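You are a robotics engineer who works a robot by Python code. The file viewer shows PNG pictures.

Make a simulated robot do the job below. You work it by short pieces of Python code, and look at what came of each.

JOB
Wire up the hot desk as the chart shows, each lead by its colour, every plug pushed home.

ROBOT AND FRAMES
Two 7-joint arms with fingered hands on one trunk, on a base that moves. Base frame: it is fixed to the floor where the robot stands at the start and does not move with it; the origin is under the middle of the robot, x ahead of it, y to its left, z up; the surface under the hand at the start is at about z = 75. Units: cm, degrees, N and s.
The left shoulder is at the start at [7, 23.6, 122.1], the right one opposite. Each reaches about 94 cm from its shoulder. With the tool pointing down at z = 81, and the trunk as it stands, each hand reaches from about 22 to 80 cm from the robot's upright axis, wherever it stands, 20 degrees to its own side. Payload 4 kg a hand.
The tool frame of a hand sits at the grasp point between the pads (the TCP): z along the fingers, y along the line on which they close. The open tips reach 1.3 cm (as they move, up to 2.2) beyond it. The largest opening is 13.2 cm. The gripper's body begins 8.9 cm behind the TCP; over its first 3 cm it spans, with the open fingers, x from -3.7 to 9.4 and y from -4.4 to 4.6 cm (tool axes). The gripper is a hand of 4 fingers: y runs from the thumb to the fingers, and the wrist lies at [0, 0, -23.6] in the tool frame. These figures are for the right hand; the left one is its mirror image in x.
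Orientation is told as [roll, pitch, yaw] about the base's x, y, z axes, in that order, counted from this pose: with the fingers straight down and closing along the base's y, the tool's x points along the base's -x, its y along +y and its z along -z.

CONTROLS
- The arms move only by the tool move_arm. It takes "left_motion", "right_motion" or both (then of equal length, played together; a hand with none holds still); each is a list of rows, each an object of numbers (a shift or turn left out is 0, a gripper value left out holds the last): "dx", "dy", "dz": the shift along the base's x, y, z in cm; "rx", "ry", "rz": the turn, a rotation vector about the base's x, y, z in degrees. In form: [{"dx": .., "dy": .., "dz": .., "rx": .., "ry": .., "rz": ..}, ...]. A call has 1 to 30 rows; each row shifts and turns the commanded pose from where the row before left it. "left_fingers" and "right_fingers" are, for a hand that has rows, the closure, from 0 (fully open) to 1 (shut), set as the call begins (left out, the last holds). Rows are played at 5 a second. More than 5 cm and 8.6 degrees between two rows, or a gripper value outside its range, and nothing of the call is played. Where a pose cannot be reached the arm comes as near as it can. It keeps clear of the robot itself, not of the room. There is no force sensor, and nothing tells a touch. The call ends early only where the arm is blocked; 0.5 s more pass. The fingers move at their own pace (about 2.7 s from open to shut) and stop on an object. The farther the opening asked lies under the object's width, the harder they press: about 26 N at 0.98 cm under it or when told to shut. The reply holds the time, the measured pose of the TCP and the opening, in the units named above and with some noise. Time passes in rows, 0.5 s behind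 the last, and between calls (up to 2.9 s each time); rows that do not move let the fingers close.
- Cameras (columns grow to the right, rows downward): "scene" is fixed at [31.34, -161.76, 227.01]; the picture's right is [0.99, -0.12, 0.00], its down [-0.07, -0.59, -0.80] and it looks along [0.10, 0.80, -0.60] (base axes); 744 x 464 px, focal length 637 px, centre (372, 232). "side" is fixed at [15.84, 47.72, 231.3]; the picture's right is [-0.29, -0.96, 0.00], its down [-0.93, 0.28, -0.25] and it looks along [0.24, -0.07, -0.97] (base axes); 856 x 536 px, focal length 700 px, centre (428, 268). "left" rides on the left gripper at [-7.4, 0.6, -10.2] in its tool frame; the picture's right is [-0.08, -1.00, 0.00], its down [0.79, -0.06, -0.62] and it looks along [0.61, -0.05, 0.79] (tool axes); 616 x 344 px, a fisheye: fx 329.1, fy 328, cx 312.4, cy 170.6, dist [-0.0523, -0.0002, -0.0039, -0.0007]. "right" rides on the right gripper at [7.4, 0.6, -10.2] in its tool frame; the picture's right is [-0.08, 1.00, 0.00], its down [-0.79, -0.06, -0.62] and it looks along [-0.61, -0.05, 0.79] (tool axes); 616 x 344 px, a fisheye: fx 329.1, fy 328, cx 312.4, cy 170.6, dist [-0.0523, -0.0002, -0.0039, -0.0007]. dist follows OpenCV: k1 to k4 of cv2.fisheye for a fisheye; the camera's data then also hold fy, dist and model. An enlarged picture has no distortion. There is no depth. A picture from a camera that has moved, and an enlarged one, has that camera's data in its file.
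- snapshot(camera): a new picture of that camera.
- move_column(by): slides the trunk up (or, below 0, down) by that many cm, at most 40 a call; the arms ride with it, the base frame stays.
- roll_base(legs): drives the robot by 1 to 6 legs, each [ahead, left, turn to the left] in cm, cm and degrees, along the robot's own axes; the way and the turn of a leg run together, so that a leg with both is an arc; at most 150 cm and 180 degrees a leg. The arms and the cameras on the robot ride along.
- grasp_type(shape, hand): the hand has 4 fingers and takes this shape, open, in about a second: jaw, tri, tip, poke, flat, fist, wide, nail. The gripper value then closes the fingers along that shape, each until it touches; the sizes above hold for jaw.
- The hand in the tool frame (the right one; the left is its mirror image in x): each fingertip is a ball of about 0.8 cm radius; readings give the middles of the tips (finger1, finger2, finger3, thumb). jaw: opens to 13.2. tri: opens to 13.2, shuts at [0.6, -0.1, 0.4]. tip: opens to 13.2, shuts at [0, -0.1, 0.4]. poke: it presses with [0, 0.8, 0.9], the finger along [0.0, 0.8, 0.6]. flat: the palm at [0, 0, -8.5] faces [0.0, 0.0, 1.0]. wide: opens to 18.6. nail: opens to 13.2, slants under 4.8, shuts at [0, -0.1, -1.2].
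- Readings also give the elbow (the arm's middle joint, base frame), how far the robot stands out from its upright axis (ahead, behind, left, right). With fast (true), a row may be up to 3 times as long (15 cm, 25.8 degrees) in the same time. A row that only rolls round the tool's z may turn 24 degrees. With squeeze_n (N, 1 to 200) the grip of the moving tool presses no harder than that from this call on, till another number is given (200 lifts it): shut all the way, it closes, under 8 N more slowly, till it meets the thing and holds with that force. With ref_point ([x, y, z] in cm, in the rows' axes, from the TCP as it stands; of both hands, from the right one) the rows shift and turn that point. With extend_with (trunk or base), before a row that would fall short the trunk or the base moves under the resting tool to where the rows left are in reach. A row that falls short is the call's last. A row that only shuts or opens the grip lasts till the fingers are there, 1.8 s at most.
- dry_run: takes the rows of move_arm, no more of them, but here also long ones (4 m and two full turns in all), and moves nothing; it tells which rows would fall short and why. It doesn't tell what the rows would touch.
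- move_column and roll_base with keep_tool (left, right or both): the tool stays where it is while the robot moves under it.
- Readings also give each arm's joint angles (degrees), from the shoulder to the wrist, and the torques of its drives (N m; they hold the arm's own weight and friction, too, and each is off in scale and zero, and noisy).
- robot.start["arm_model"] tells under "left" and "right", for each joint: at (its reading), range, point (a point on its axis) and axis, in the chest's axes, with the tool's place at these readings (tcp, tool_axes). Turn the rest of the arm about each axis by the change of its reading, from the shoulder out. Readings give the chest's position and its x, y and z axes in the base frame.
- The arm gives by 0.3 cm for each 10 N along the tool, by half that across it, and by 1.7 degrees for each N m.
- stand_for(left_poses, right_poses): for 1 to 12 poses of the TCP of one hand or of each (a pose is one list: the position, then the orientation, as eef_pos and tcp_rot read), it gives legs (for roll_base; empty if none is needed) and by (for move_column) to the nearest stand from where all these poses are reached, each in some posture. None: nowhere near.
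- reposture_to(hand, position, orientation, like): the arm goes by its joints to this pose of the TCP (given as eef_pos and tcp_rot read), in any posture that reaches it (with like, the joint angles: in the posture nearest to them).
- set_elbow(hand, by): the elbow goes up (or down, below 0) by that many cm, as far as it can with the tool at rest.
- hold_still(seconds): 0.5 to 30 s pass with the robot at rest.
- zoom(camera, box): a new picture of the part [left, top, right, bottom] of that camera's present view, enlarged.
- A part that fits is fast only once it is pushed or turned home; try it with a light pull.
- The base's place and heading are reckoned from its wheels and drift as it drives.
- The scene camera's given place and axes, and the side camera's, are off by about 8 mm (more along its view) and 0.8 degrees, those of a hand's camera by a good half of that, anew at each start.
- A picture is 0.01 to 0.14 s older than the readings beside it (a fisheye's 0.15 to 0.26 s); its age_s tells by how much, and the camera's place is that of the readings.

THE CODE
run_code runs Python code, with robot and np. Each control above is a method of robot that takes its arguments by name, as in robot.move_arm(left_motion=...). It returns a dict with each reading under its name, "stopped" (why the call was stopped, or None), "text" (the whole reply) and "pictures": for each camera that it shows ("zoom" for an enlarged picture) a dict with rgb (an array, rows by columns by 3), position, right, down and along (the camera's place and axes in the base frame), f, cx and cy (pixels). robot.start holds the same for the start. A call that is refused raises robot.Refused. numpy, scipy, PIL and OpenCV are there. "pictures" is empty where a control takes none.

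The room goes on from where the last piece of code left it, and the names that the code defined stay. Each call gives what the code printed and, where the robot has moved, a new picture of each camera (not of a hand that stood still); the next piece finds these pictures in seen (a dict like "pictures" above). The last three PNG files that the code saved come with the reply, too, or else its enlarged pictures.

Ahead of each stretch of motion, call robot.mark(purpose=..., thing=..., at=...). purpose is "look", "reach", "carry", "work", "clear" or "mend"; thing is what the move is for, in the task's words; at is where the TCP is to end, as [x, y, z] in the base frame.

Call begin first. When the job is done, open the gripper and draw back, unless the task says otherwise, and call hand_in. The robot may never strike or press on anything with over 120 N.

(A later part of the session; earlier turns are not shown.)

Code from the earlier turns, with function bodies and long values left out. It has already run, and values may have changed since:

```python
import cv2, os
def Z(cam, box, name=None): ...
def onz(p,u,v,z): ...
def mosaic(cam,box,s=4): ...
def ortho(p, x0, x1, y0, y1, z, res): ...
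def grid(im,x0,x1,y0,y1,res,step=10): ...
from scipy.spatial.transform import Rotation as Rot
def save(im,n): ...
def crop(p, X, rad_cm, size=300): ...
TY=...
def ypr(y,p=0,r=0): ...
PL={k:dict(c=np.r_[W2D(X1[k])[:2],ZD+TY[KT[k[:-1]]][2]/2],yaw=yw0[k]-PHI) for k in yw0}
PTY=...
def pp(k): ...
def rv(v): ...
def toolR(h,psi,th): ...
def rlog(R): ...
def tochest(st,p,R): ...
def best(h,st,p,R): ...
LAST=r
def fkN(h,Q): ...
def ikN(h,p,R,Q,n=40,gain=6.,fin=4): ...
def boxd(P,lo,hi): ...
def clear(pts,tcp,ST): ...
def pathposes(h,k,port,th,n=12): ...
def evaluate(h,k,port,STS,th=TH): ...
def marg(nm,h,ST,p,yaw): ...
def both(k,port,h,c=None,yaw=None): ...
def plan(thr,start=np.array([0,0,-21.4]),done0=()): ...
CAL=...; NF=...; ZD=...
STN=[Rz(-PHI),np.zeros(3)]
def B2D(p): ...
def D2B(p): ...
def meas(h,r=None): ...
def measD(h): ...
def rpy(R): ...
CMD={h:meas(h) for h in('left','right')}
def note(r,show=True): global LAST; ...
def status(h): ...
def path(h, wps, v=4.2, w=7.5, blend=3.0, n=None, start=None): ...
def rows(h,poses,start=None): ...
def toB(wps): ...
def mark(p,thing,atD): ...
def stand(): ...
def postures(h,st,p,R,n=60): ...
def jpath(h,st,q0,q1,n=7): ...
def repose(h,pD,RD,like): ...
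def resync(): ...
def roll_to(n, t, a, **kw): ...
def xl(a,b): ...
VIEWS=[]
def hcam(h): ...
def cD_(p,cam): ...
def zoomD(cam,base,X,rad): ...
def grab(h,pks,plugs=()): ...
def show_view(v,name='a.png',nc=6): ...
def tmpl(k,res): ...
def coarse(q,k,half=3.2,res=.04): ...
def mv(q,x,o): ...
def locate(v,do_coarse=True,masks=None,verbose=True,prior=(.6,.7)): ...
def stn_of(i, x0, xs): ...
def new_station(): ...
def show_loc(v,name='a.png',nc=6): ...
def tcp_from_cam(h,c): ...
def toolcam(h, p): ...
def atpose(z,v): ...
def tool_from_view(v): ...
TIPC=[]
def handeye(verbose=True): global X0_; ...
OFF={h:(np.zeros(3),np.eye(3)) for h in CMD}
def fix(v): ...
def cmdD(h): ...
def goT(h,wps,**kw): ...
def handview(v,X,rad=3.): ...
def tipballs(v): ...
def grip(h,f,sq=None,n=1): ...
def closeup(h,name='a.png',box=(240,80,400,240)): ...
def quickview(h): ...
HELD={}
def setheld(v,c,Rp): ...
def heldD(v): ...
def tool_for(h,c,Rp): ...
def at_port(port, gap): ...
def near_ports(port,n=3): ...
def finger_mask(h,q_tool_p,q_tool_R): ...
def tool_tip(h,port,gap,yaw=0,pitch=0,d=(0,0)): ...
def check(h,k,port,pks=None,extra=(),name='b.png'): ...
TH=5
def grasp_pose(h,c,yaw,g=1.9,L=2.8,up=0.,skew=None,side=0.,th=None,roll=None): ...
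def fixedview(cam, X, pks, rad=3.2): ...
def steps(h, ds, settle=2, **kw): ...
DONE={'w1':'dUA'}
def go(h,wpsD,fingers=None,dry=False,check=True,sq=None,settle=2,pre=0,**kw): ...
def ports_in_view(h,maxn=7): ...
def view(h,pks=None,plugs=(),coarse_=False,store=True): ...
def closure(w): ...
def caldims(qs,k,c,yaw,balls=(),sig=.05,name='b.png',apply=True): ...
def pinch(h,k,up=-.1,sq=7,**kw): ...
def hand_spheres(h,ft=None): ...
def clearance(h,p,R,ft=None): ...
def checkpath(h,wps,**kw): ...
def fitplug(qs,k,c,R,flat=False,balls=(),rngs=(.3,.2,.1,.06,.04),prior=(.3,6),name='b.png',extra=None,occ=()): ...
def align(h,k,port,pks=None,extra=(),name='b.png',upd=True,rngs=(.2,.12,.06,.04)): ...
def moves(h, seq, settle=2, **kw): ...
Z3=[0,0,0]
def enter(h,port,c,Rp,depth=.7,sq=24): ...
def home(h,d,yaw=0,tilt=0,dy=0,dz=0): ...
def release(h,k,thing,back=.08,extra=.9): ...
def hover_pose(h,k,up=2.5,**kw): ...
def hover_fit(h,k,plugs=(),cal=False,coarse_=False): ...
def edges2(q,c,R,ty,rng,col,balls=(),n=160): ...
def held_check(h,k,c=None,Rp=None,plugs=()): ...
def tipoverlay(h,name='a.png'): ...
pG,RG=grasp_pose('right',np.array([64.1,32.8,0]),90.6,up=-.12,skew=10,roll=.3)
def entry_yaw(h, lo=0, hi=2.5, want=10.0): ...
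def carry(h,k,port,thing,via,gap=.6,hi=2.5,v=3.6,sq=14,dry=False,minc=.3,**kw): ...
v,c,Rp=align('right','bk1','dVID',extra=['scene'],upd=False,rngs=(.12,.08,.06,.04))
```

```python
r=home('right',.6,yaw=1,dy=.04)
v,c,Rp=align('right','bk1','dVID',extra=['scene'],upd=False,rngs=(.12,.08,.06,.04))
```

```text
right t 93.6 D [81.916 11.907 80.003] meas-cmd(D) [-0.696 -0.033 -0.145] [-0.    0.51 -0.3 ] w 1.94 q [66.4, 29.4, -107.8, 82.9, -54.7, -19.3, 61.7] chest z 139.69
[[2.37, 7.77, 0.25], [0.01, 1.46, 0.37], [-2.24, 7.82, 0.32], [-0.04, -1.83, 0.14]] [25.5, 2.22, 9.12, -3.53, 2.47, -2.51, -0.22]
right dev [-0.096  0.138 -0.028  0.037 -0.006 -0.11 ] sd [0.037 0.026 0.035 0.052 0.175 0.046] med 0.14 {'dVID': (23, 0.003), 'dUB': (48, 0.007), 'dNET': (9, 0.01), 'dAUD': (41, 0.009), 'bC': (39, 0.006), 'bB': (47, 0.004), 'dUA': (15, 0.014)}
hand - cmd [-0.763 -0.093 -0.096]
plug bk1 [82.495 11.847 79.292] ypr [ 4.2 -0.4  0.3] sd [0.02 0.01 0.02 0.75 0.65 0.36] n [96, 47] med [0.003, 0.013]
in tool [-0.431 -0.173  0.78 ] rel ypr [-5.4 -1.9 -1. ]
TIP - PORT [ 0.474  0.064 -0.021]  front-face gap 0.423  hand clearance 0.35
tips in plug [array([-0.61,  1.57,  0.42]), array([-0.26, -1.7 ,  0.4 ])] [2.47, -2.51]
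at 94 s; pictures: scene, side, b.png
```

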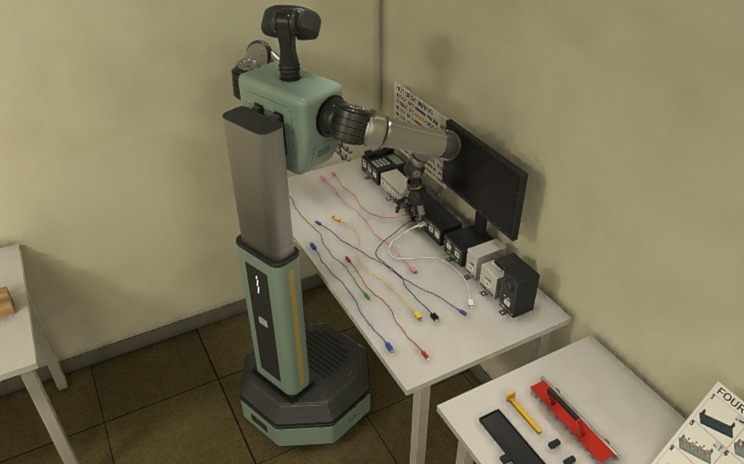

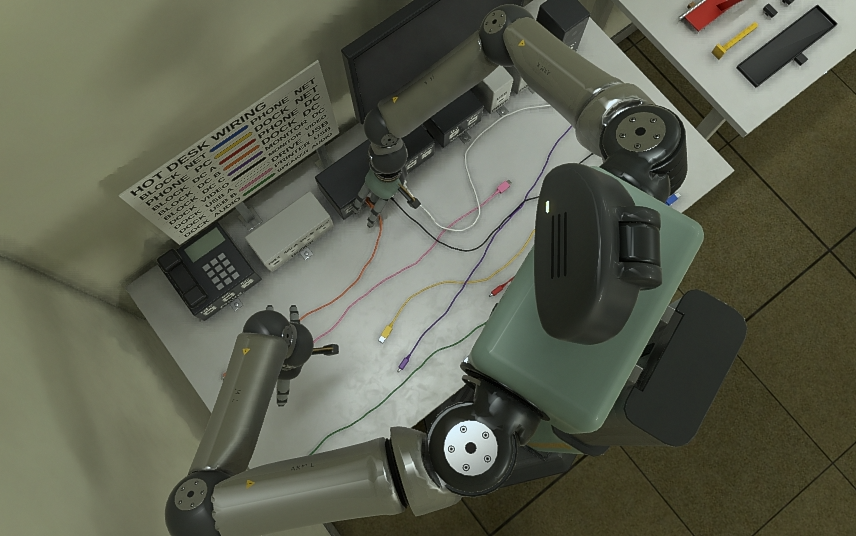

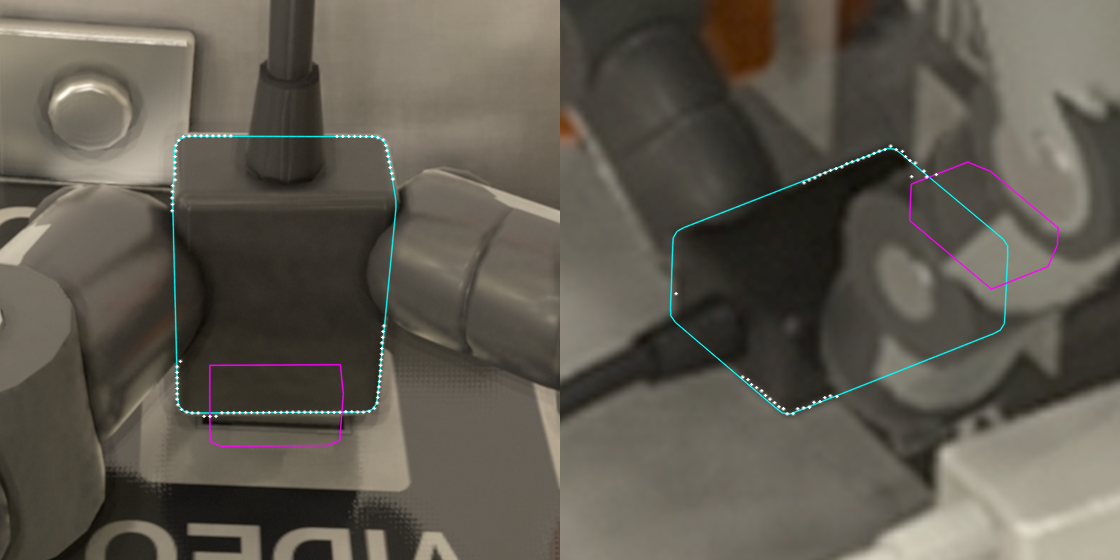

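```python
r=home('right',.75,dy=.15,dz=.06)
v,c,Rp=align('right','bk1','dVID',extra=['scene'],upd=False,rngs=(.12,.08,.06,.04))
```

```text
right t 94.7 D [82.44  11.973 80.203] meas-cmd(D) [-0.922 -0.117 -0.005] [-0.15  0.79 -0.3 ] w 1.94 q [66.5, 29.0, -107.6, 81.6, -55.0, -18.5, 61.2] chest z 139.73
[[2.37, 7.77, 0.25], [0.01, 1.46, 0.37], [-2.24, 7.82, 0.32], [-0.04, -1.83, 0.14]] [28.62, 2.92, 9.89, -5.65, 3.24, -3.77, -0.31]
right dev [-0.088  0.059  0.028 -0.027  0.031 -0.135] sd [0.041 0.027 0.038 0.053 0.2   0.045] med 0.13 {'dVID': (16, 0.003), 'dUB': (48, 0.006), 'dNET': (19, 0.012), 'dAUD': (40, 0.007), 'bC': (37, 0.006), 'bB': (47, 0.004), 'dUA': (11, 0.006)}
hand - cmd [-1.096 -0.146 -0.088]
plug bk1 [82.867 11.919 79.39 ] ypr [ 0.9 -1.7 -3.1] sd [0.02 0.01 0.03 1.   0.88 0.59] n [93, 47] med [0.006, 0.016]
in tool [-0.385 -0.189  0.746] rel ypr [-8.7 -3.3 -4.3]
TIP - PORT [ 0.852 -0.     0.13 ]  front-face gap 0.048  hand clearance -0.08
tips in plug [array([-0.65,  1.53,  0.49]), array([-0.1 , -1.71,  0.28])] [3.24, -3.77]
at 95 s; pictures: scene, right, side, b.png
```

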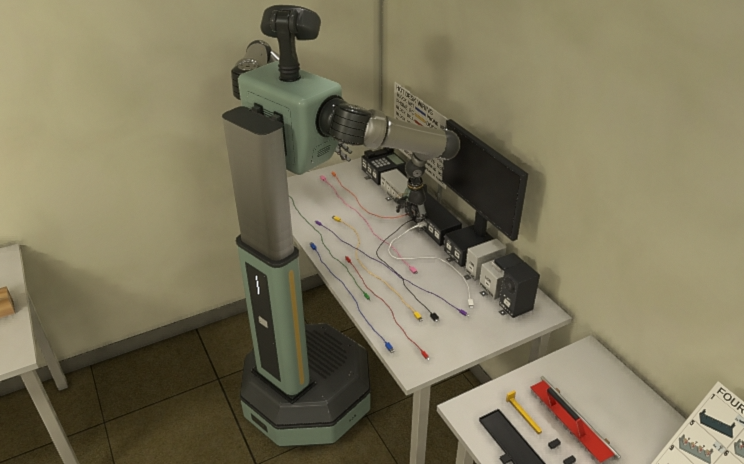

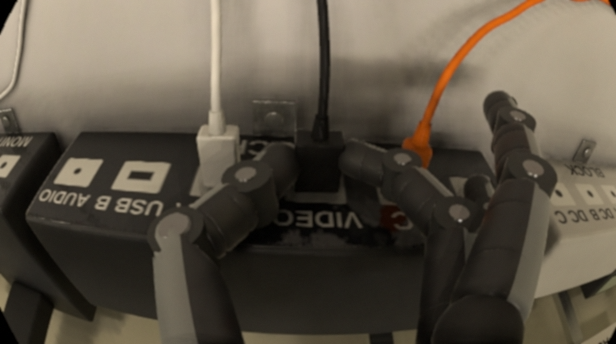

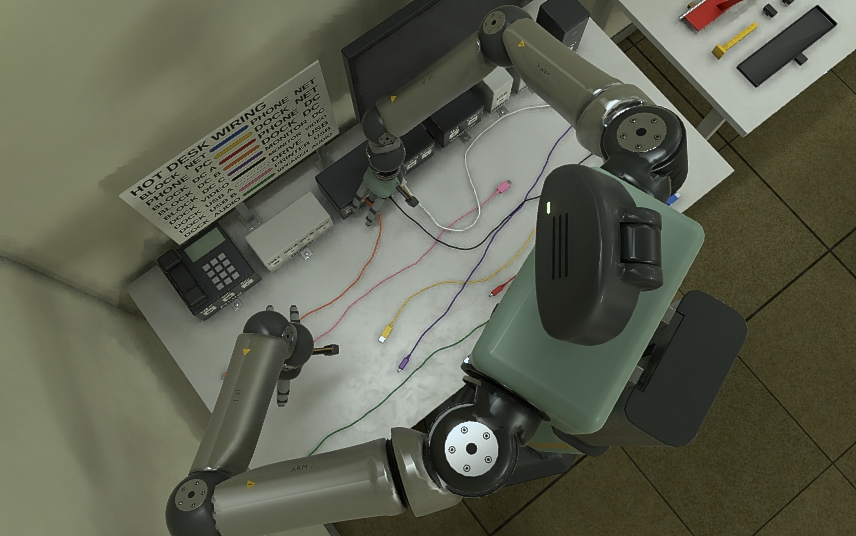

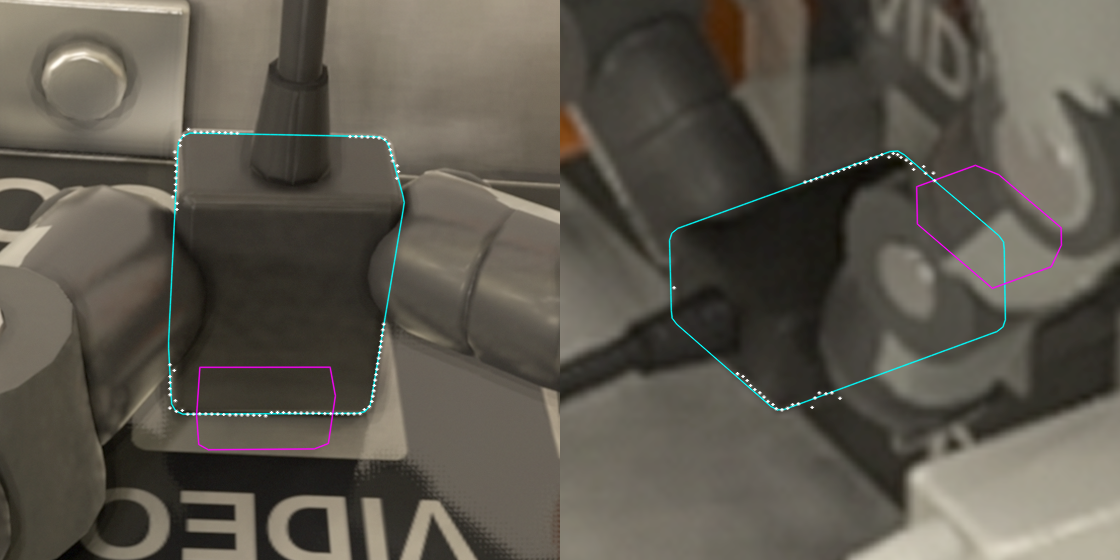

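```python
def tug(h,k,port,d,extra=(),**kw):
    r=moves(h,[([-.3*d,0,0],Z3),([-.4*d,0,0],Z3),([-.3*d,0,0],Z3)])
    v,c,Rp=align(h,k,port,upd=False,extra=extra,name='c.png',**kw); p,R=tool_from_view(v)
    return NF-(c+Rp[:,0]*1.4)[0],(p-cmdD(h)[0])[0]
gap,pull=tug('right','bk1','dVID',1.35,extra=['scene'],rngs=(.12,.08,.06,.04))
if gap<.12 and pull>.03:
    DONE['bk1']='dVID'; h='right'; release(h,'bk1','black lead',extra=.5); p,R=cmdD(h); pG,RG=hover_pose(h,'pu1')
    mark('reach','purple lead',pG-[0,0,2.5])
    wp=[(p+[-.6,0,2.6],R),(np.array([74,15,87.]),toolR(h,30,5)),(pG+[2,-1.5,5],rv([0,0,-8])@RG),(pG,RG)]
    checkpath(h,wp,blend=1.8); r=goT(h,wp,blend=1.8,fingers=closure(2.4))
    if r: v=hover_fit(h,'pu1',plugs=['g1','pk1'])
```

```text
right t 95.8 D [82.202 12.103 80.163] meas-cmd(D) [ 0.19   0.013 -0.045] [-0.02  0.01 -0.6 ] w 1.95 q [66.2, 29.5, -107.4, 83.5, -55.0, -20.6, 62.4] chest z 139.86
[[2.37, 7.77, 0.25], [0.01, 1.46, 0.37], [-2.24, 7.82, 0.32], [0.01, -1.91, 0.2]] [17.29, -1.87, 6.68, 3.97, 1.09, 1.04, -0.33]
right dev [ 0.03   0.025  0.09  -0.024  0.015 -0.045] sd [0.037 0.029 0.035 0.054 0.179 0.047] med 0.14 {'dVID': (17, 0.004), 'dUB': (48, 0.006), 'dNET': (16, 0.01), 'dAUD': (40, 0.008), 'bC': (36, 0.005), 'bB': (46, 0.004), 'dUA': (12, 0.004)}
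hand - cmd [ 0.117 -0.098 -0.085]
plug bk1 [82.886 11.947 79.356] ypr [ 0.4 -2.7 -3. ] sd [0.02 0.01 0.03 1.02 0.92 0.62] n [95, 43] med [0.007, 0.019]
in tool [-0.524 -0.231  0.798] rel ypr [-8.8 -3.6 -4.2]
TIP - PORT [0.869 0.011 0.134]  front-face gap 0.03  hand clearance 0.04
tips in plug [array([-0.8 ,  1.55,  0.55]), array([-0.28, -1.77,  0.26])] [1.09, 1.04]
opened to 2.58
clearance [ 0.5  2.2  4.9  7.7  9.9 11.3 12.8 14.  15.4 16.9 18.3 19.8 21.7 23.7 25.8 27.6 28.7 29.1]
right t 101.1 D [49.22  31.884 78.983] meas-cmd(D) [0.036 0.124 0.006] [ 0.08 -0.17 -0.26] w 2.19 q [61.2, -13.0, -120.8, 82.9, -57.3, -23.8, -3.5] chest z 139.72
   elbow [ 68.  10. 123.]
right dev [ 0.113 -0.068  0.03  -0.004 -0.006 -0.012] sd [0.183 0.34  0.177 0.187 0.2   0.201] med 0.03 {}
hand - cmd [ 0.088  0.186 -0.128]
plug pu1 [49.322 32.307 75.749] ypr [107.7   0.    0. ] sd [0.   0.01 0.   0.05 0.05 0.29] n [135] med [0.004]
moved by [ 0.077 -0.081  0.021] 0.5
at 101 s; pictures: scene, right, side, c.png, b.png
```

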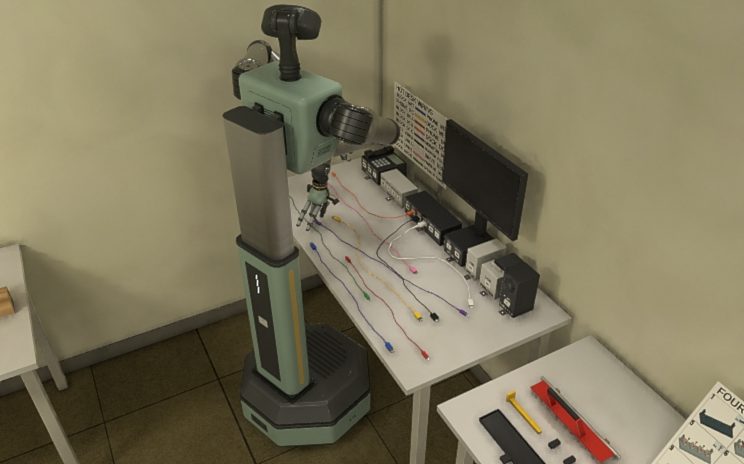

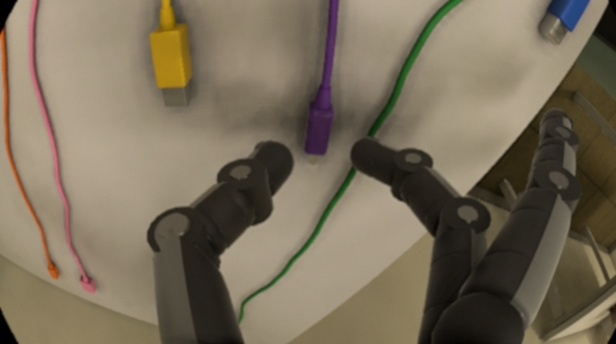

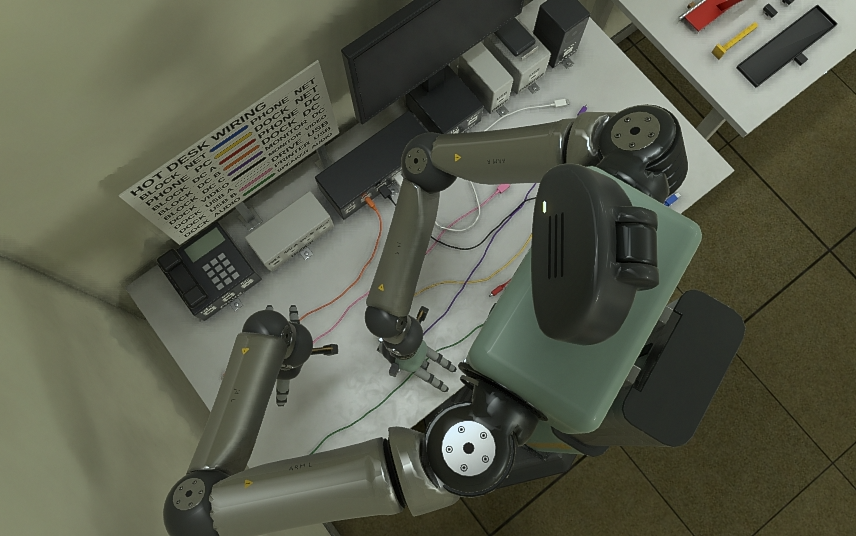

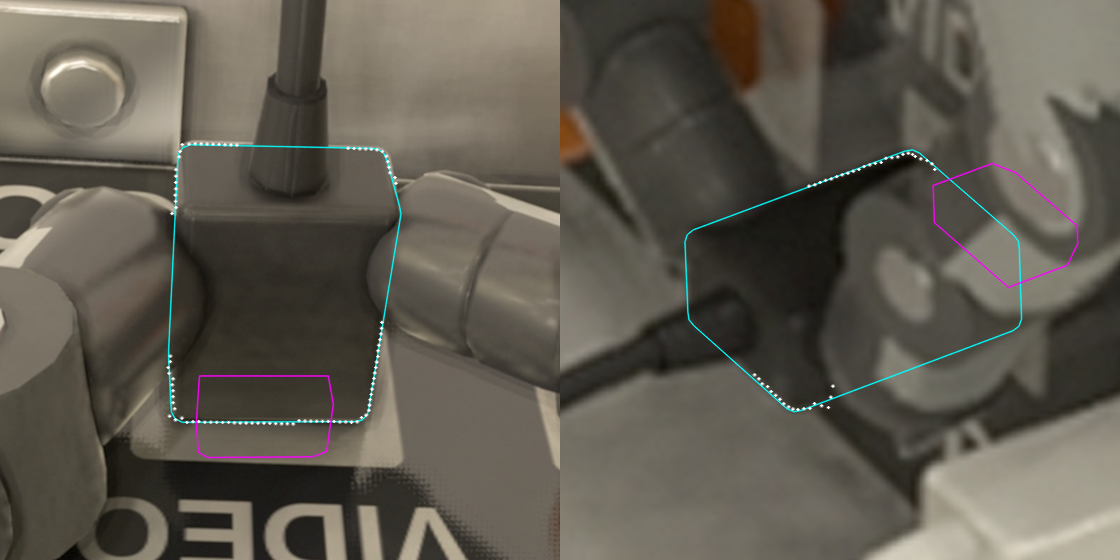

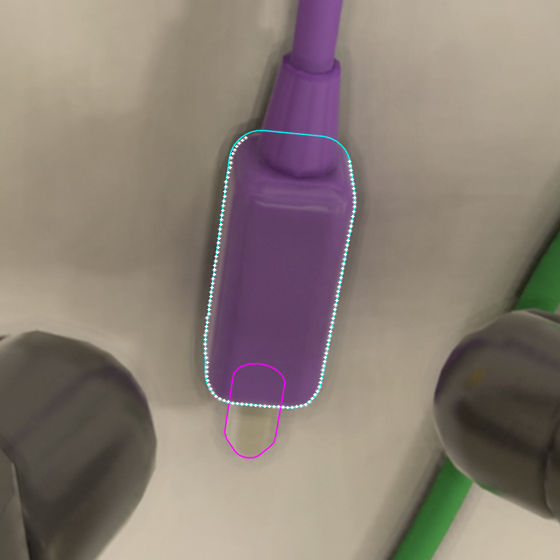

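```python
def inplug(v,k,uvs,z=.2):
    bb=atpose(v['base'],v)
    for uv in uvs: print((ypr(PL[k]['yaw']).T@(onz(bb,*uv,ZD+z)-PL[k]['c'])).round(2),end=' ')
    print()
inplug(v,'pu1',[(404,72),(392,103),(376,128),(352,172)])
pG,RG=grasp_pose('right',PL['pu1']['c'],PL['pu1']['yaw'],up=-.1,side=-.2)
print([(ypr(PL['pu1']['yaw']).T@(pG+RG@np.array(t)-PL['pu1']['c'])).round(2) for t in LAST['right_fingertips']])
```

```text
[-3.47  3.62 -0.41] [-1.69  3.47 -0.41] [-0.09  3.02 -0.41] [ 3.11  2.4  -0.41] 
[array([-4.99,  9.37,  1.78]), array([-0.94,  1.88,  0.18]), array([-0.6 , 10.34,  2.2 ]), array([ 0.03, -2.23,  0.21])]
at 101 s; pictures: none, as the robot has not moved
```

```python
v,c,Rp=pinch('right','pu1',side=-.1)
```

```text
right t 102.3 D [49.216 31.746 76.763] meas-cmd(D) [-0.056  0.223  0.258] [ 0.28  0.07 -0.04] w 2.22 q [56.8, -11.9, -119.6, 78.6, -56.4, -25.9, -9.7] chest z 139.84
   elbow [ 67.   9. 120.]
right t 103.8 D [49.327 31.885 76.723] meas-cmd(D) [0.054 0.361 0.218] [ 0.24 -0.06 -0.15] w 0.9 q [56.8, -11.9, -119.7, 78.5, -56.4, -25.9, -9.8] chest z 139.82
[[2.33, 9.41, -0.47], [0.08, 0.96, 0.51], [-2.3, 9.46, -0.44], [-0.01, -1.49, 0.26]] [10.16, -5.18, 4.22, 2.54, -0.13, 0.63, -0.15]
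[[2.23, 8.7, 0.0], [0.08, 0.96, 0.51], [-2.27, 8.68, 0.07], [-0.01, -1.49, 0.26]] 0.9
hand - cmd [-0.012  0.068  0.389] tips over desk [1.55, 1.12, 1.89, 1.34]
plug pu1 [49.401 32.456 75.781] ypr [111.6  -0.3  -1.6] sd [0.04 0.07 0.09 2.25 2.4  0.78] n [72] med [0.002]
in tool [-0.482 -0.234  1.024] rel ypr [-8.2 -0.2 -2.5]
tips in plug [array([-0.77,  1.07,  0.51]), array([-0.33, -1.34,  0.49])]
at 104 s; pictures: scene, right, side, b.png
```

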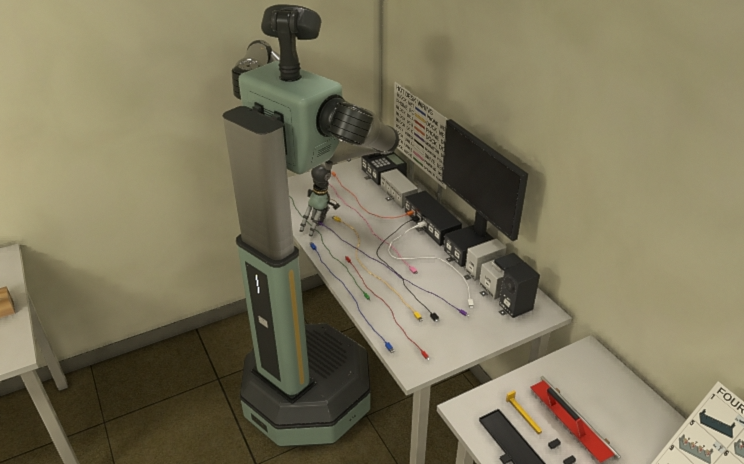

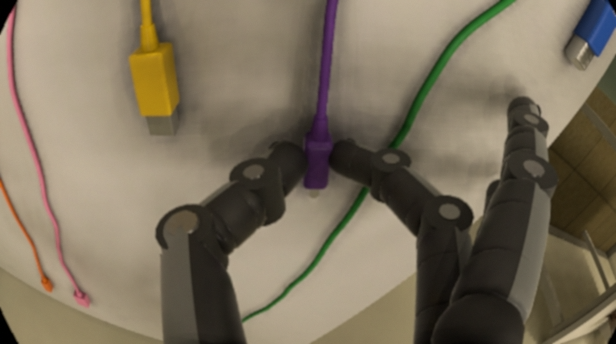

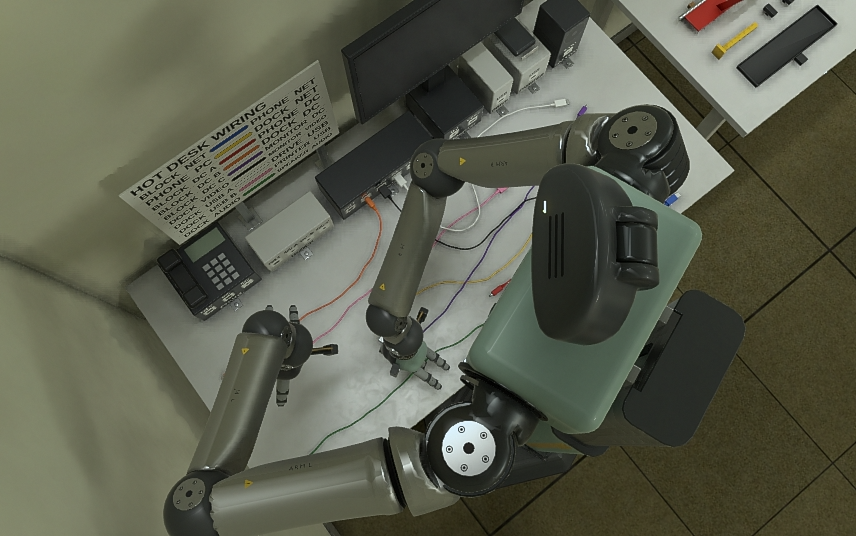

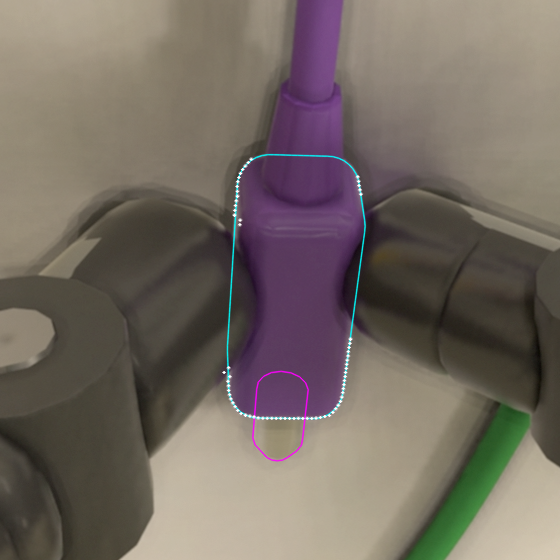

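```python
r=carry('right','pu1','bC','purple lead',[(49.6,32,79.5,110),(60,30,86,65),(74,28.3,84,10),(78.7,28.1,79.8,2)])
v,c,Rp=align('right','pu1','bC',extra=['scene'])
```

```text
clearance [28.9 28.7 27.2 25.5 23.9 22.5 21.2 20.1 18.8 17.4 16.  14.6 13.4 12.2 11.1  9.9  7.8  5.1  2.7  1.7]
right t 109.0 D [80.747 28.089 80.577] meas-cmd(D) [0.201 0.184 0.129] [ 0.12 -0.11 -0.33] w 0.82 q [60.9, 6.0, -95.5, 59.4, -62.2, -23.6, 59.4] chest z 139.82
   elbow [ 73.   1. 123.]
right dev [ 0.103  0.06  -0.092 -0.028 -0.033 -0.045] sd [0.049 0.028 0.054 0.062 0.223 0.054] med 0.23 {'bC': (38, 0.021), 'dNET': (36, 0.009), 'bB': (16, 0.009), 'bA': (9, 0.009), 'pDC': (45, 0.005), 'pPC': (43, 0.005)}
hand - cmd [-0.02   0.043  0.098]
plug pu1 [81.281 28.147 79.548] ypr [ 7.   0.5 -0.8] sd [0.05 0.01 0.05 2.3  1.29 0.62] n [72, 14] med [0.002, 0.022]
in tool [-0.424 -0.18   0.9  ] rel ypr [-2.8  0.6 -3.1]
TIP - PORT [-0.7    0.289  0.197]  front-face gap 1.643  hand clearance 1.54
tips in plug [array([-0.49,  1.05,  0.37]), array([-0.39, -1.35,  0.35])] [0.13, -0.08]
at 110 s; pictures: scene, right, side, b.png
```

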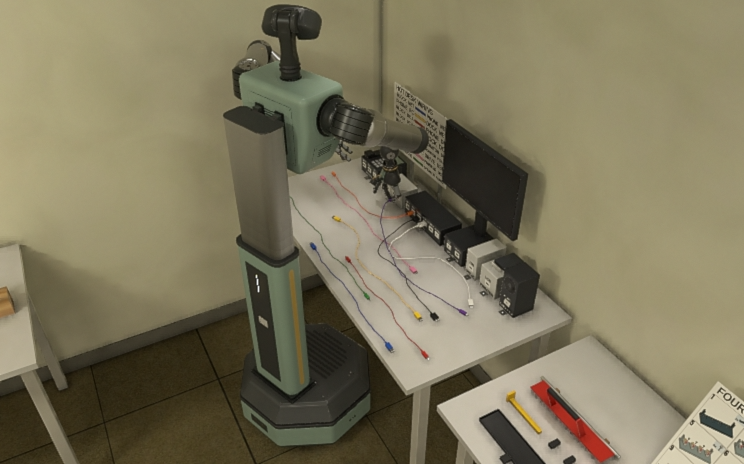

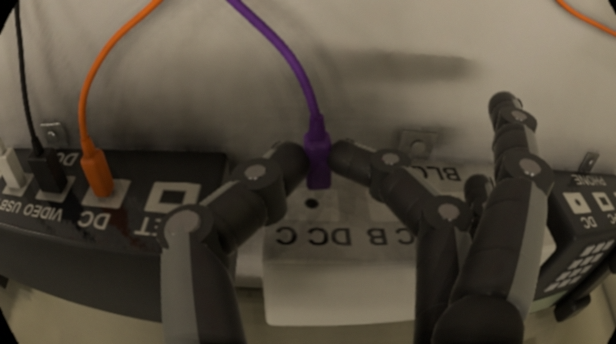

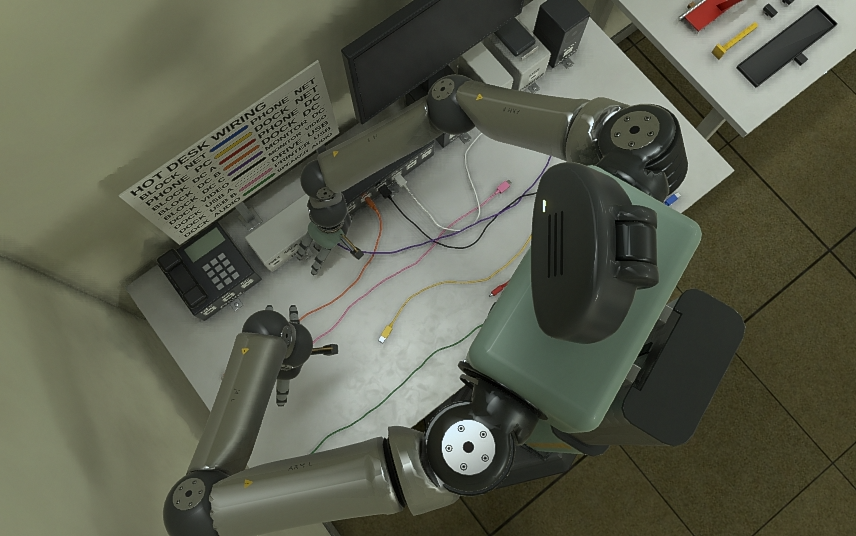

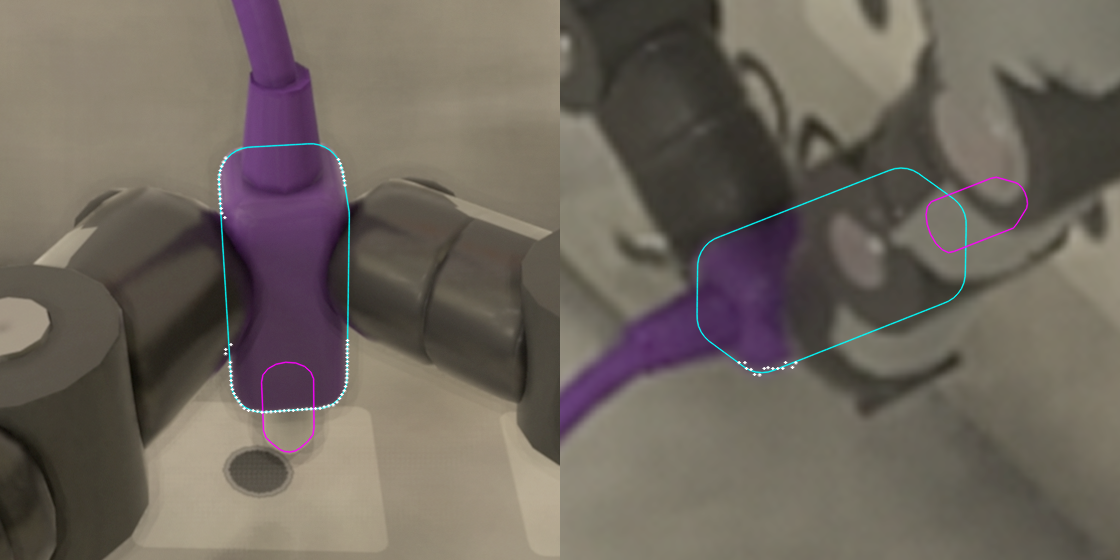

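```python
def enter(h,port,c,Rp,depth=.7,sq=24,yaw=None,pitch=None,roll=None):
    y,pi,ro=Rot.from_matrix(Rp).as_euler('ZYX',degrees=True); e=c+Rp[:,0]*(1.4+TY[PTY[port]][4])-pp(port); g=min(-e[0],.35)
    R2=ypr(y if yaw is None else yaw,pi if pitch is None else pitch,ro if roll is None else roll)
    pT,RT=tool_for(h,pp(port)-[g,0,0]-R2[:,0]*(1.4+TY[PTY[port]][4]),R2); pT,RT=toB([(pT-OFF[h][0],OFF[h][1].T@RT)])[0]
    big=np.linalg.norm(e[1:])>.2 or np.degrees(np.linalg.norm(rlog(RT@CMD[h][1].T)))>1.5
    n=int(np.ceil((g+depth)/.28)); ps=[(pT,RT)]*(2 if big else 1)+[(pT+STN[0].T@np.array([(g+depth)*(i+1)/n,0,0]),RT) for i in range(n)]; ps+=[ps[-1]]*2
    r=note(robot.move_arm(**{h+'_motion':rows(h,ps),h+'_fingers':1.,'squeeze_n':sq})); CMD[h]=ps[-1]; status(h); return r
VIEWS.append(v)
mark('work','purple lead',tool_tip('right','bC',-.95,2)[0])
r=enter('right','bC',c,Rp,yaw=3)
v,c,Rp=align('right','pu1','bC',extra=['scene'],upd=False)
```

```text
right t 111.9 D [81.791 28.105 80.297] meas-cmd(D) [-0.146  0.288  0.046] [-0.2   0.14 -0.04] w 0.85 q [60.6, 5.1, -94.5, 55.8, -62.2, -23.1, 60.3] chest z 139.82
right dev [-0.033  0.105 -0.    -0.032 -0.01  -0.063] sd [0.039 0.029 0.039 0.061 0.183 0.053] med 0.18 {'bC': (34, 0.008), 'dNET': (39, 0.01), 'bA': (16, 0.005), 'pDC': (44, 0.007), 'dDC': (26, 0.007)}
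hand - cmd [-0.395 -0.053 -0.031]
plug pu1 [82.24  27.991 79.343] ypr [ 3.8  1.5 -2.9] sd [0.03 0.01 0.03 2.57 1.16 0.61] n [65, 35] med [0.002, 0.019]
in tool [-0.4   -0.156  0.873] rel ypr [-2.4  1.1 -5.1]
TIP - PORT [ 0.27   0.002 -0.046]  front-face gap 0.678  hand clearance 0.08
tips in plug [array([-0.46,  1.02,  0.37]), array([-0.37, -1.25,  0.27])] [0.98, -1.03]
at 112 s; pictures: scene, right, side, b.png
```

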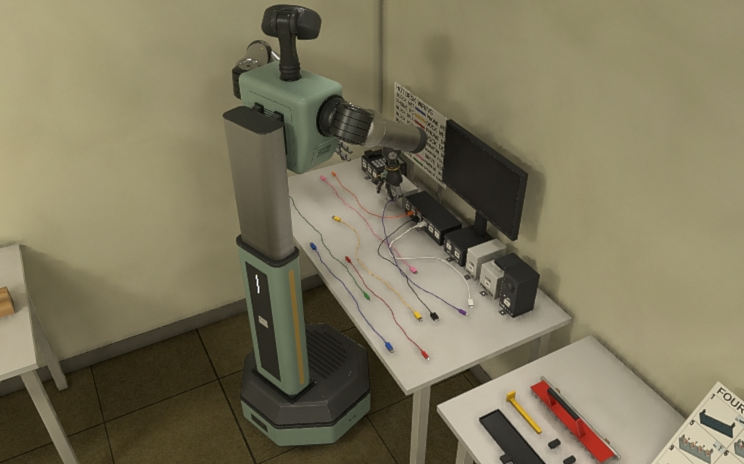

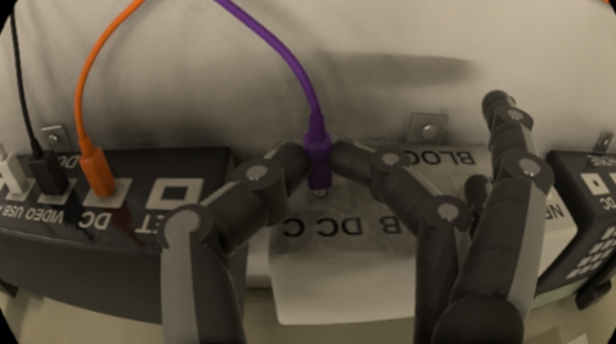

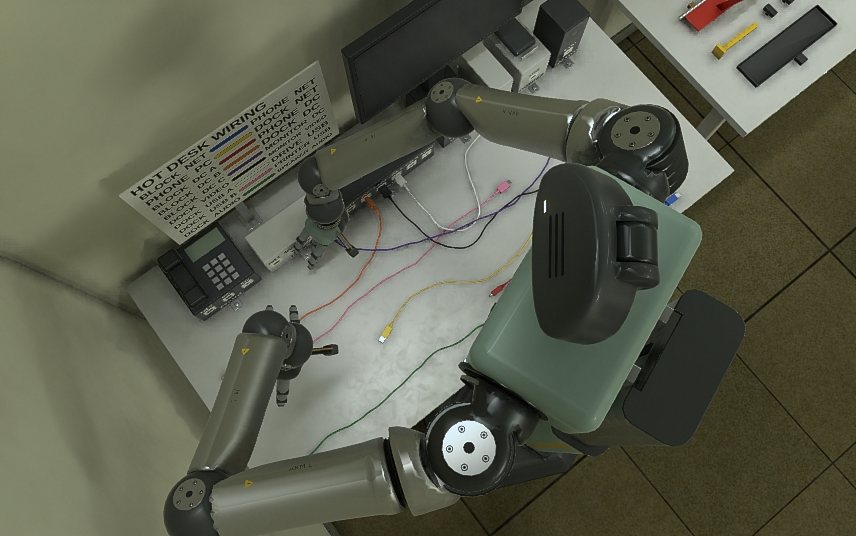

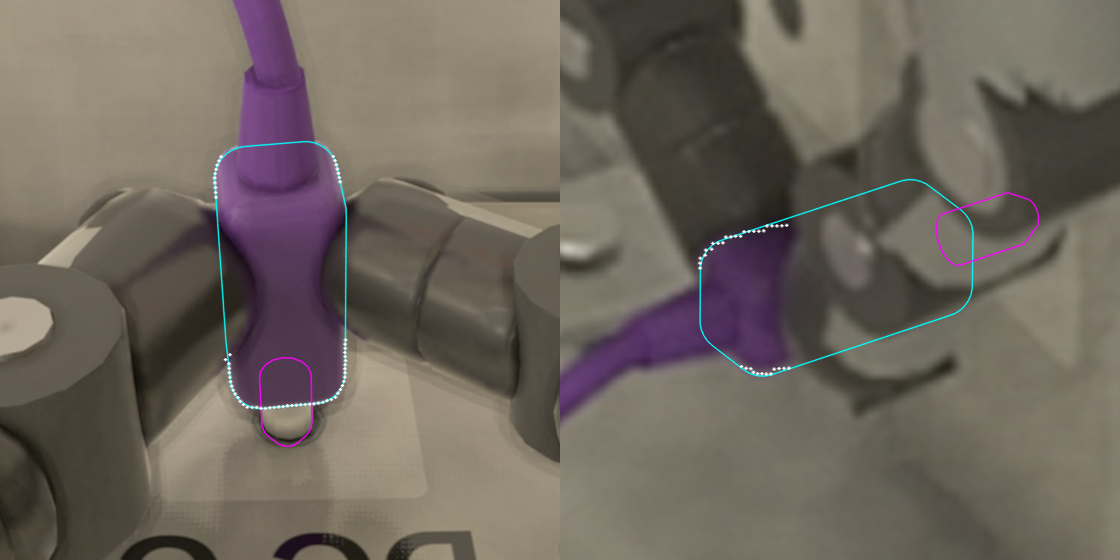

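```python
import inspect
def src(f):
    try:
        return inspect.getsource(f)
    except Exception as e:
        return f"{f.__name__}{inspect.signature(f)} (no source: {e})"
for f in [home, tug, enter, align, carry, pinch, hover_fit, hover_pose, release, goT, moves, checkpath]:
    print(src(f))
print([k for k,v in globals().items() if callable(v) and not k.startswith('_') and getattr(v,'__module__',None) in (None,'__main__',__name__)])
```

```text
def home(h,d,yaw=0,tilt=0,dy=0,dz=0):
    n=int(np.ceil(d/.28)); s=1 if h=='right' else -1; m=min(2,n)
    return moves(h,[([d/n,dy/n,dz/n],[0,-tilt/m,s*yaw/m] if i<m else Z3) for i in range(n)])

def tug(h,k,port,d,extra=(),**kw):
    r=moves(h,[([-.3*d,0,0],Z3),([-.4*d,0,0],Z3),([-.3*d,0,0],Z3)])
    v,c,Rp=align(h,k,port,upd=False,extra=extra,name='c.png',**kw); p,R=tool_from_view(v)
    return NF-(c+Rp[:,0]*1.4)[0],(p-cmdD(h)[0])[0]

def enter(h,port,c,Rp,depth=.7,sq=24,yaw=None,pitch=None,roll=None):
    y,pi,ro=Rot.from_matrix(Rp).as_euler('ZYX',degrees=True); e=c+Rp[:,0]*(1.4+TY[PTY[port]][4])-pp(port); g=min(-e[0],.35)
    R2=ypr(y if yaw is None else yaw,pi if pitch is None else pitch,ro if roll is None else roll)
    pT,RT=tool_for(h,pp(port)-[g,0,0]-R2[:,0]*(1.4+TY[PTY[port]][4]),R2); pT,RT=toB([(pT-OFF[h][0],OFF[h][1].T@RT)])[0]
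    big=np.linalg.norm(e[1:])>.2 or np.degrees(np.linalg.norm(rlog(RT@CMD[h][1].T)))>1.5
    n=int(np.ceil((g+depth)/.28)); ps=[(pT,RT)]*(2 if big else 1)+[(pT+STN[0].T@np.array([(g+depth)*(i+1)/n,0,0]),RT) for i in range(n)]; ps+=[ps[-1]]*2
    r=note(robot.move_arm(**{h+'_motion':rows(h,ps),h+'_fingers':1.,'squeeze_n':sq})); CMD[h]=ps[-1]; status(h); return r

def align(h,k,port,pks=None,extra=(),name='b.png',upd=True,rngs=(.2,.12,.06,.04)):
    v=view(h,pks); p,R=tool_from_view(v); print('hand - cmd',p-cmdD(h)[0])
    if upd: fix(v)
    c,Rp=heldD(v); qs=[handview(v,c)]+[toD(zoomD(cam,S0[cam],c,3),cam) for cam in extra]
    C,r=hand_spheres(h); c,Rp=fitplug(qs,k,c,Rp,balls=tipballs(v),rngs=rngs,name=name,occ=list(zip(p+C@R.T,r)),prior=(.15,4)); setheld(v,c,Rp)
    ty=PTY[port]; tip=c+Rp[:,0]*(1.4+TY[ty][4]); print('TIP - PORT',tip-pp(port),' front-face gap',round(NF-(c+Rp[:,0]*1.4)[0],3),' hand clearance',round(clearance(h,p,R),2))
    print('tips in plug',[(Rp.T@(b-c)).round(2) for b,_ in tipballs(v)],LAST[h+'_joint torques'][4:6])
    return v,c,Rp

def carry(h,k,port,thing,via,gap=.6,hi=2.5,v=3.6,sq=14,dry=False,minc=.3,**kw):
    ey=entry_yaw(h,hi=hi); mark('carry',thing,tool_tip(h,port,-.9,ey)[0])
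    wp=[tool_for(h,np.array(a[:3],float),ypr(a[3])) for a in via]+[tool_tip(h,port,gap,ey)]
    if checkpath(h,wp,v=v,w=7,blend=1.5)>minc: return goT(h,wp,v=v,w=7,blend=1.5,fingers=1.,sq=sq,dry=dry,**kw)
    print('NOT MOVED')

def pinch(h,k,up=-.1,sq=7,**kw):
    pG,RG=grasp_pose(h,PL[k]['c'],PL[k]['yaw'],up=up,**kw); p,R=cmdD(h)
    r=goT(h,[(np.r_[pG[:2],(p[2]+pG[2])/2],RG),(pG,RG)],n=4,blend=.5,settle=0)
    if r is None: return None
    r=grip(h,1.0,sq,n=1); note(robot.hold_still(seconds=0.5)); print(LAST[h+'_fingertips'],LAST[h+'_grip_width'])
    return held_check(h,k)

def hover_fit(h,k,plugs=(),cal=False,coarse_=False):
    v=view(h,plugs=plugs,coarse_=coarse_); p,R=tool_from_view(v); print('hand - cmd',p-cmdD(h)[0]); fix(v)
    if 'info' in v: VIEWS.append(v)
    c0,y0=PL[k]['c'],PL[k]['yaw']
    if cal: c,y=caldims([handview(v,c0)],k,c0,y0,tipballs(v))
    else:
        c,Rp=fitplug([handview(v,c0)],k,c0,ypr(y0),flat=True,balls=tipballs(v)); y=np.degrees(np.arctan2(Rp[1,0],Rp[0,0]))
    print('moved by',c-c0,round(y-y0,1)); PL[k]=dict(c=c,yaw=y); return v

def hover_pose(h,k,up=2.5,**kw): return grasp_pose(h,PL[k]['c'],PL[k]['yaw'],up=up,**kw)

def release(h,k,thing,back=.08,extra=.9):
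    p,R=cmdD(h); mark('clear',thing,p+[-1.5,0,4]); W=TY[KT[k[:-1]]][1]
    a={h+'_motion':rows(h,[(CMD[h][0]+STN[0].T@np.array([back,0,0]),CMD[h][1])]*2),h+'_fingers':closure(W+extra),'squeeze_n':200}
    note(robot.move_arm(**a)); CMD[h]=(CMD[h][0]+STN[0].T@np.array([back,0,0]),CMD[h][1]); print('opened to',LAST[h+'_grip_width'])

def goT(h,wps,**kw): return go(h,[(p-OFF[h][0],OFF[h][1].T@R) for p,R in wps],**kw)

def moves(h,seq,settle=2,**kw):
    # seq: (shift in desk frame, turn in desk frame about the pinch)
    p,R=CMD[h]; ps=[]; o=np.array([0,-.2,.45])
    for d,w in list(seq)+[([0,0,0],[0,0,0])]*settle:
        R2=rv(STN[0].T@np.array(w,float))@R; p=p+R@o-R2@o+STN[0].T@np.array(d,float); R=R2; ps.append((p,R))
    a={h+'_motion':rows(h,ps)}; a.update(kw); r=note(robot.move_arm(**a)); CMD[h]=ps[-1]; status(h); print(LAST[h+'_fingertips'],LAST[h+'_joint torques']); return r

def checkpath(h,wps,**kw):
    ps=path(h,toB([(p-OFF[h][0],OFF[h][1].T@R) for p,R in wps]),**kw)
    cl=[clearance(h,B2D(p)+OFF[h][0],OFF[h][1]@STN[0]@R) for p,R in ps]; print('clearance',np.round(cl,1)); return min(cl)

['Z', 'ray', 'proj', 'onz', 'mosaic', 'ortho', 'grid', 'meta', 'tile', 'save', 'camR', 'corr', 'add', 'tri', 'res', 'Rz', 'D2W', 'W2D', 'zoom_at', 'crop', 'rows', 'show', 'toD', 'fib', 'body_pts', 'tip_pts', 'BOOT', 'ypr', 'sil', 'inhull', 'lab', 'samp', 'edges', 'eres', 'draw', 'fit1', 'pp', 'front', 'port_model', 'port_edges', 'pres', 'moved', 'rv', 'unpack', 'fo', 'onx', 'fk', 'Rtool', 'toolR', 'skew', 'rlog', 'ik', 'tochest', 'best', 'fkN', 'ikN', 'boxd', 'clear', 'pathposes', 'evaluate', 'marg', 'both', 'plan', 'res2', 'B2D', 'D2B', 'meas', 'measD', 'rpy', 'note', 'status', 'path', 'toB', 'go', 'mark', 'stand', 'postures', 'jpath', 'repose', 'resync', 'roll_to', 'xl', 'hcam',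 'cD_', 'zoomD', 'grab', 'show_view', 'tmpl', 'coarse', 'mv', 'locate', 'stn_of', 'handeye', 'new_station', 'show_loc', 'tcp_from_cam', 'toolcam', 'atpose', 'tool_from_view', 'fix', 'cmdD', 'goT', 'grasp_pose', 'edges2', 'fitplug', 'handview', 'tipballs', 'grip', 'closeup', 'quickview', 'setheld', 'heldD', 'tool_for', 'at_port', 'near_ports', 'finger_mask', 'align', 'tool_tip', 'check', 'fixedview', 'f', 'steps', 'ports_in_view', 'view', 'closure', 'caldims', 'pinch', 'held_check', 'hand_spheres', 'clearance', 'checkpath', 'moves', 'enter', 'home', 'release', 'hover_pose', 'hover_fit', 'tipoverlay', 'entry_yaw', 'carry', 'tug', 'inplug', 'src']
at 112 s; pictures: none, as the robot has not moved
```

```python
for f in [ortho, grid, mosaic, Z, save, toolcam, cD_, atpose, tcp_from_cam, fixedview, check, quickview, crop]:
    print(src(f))
print(CAL, TIPC if 'TIPC' in globals() else None, len(VIEWS))
s=robot.snapshot(camera='side')['pictures']['side']; save(cv2.resize(s['rgb'],None,fx=1.5,fy=1.5),'a.png')
s=robot.snapshot(camera='scene')['pictures']['scene']; save(cv2.resize(s['rgb'],None,fx=1.5,fy=1.5),'b.png')
s=robot.snapshot(camera='right')['pictures']['right']; save(cv2.resize(s['rgb'],None,fx=1.5,fy=1.5),'c.png')
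```

```text
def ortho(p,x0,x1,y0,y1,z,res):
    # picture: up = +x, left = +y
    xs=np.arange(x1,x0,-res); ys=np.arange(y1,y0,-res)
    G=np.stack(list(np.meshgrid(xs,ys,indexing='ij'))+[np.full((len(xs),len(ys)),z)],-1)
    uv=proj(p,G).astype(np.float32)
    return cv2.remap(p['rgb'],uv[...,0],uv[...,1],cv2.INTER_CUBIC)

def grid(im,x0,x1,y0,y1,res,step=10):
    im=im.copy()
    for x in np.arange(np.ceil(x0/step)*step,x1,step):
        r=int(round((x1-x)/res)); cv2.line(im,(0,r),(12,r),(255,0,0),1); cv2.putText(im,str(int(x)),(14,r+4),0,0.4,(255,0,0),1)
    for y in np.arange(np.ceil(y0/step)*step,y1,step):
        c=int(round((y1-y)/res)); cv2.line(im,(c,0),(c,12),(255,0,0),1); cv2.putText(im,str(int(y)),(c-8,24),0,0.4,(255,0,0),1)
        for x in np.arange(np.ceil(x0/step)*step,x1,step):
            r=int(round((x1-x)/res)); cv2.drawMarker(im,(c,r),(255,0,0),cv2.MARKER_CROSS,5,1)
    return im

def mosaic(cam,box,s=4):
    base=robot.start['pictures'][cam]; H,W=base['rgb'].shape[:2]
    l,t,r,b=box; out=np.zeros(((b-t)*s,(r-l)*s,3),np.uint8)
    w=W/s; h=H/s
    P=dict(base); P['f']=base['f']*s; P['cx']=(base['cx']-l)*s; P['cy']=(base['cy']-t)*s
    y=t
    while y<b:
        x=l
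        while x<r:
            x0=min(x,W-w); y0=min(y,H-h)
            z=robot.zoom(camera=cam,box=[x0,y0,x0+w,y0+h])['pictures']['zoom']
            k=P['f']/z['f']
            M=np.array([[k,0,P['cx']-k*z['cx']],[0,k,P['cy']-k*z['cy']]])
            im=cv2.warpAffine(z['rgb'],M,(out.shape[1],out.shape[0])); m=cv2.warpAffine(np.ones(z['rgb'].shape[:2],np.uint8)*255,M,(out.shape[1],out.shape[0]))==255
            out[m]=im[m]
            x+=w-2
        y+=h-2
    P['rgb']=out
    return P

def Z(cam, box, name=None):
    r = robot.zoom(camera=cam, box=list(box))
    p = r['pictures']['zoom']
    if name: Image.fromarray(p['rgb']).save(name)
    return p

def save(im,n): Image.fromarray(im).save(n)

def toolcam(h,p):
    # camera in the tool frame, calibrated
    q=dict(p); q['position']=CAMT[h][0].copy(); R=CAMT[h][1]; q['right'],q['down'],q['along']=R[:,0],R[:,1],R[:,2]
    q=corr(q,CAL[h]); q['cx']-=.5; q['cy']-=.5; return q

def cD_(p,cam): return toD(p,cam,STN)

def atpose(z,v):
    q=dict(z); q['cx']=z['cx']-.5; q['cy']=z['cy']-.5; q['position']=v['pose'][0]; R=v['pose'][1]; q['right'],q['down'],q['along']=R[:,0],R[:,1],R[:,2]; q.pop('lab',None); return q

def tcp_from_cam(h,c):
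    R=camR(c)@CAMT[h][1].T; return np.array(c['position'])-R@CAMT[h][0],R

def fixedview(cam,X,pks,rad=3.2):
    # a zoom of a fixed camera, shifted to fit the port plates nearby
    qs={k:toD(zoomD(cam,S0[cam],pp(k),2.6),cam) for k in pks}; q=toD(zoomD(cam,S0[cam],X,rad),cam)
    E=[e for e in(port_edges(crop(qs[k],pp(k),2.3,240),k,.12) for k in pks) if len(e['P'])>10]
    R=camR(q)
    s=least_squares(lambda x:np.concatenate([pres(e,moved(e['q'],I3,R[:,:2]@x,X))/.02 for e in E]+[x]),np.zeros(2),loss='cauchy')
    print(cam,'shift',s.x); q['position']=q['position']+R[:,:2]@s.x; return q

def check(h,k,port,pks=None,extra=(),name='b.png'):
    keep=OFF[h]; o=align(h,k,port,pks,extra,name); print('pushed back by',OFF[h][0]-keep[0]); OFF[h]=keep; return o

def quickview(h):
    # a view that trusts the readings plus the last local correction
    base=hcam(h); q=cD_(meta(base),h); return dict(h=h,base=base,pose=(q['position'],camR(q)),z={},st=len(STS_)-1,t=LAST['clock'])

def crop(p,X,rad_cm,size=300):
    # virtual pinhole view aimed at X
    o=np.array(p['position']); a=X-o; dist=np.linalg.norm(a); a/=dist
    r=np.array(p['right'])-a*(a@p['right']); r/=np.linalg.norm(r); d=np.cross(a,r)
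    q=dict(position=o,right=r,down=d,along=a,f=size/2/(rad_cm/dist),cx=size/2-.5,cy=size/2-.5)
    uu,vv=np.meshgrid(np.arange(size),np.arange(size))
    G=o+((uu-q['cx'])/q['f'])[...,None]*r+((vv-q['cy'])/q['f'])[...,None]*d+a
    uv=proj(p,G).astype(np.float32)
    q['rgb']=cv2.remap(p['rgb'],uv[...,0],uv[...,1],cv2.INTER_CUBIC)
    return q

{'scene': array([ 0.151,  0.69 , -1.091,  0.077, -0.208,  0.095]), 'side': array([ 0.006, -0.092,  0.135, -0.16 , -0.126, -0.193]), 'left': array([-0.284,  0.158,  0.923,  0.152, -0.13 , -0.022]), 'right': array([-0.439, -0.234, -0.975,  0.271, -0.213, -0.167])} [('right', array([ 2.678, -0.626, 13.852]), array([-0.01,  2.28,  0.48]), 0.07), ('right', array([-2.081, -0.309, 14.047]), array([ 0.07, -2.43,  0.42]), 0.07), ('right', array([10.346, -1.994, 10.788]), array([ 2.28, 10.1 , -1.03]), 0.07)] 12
at 112 s; pictures: a.png, b.png, c.png
```

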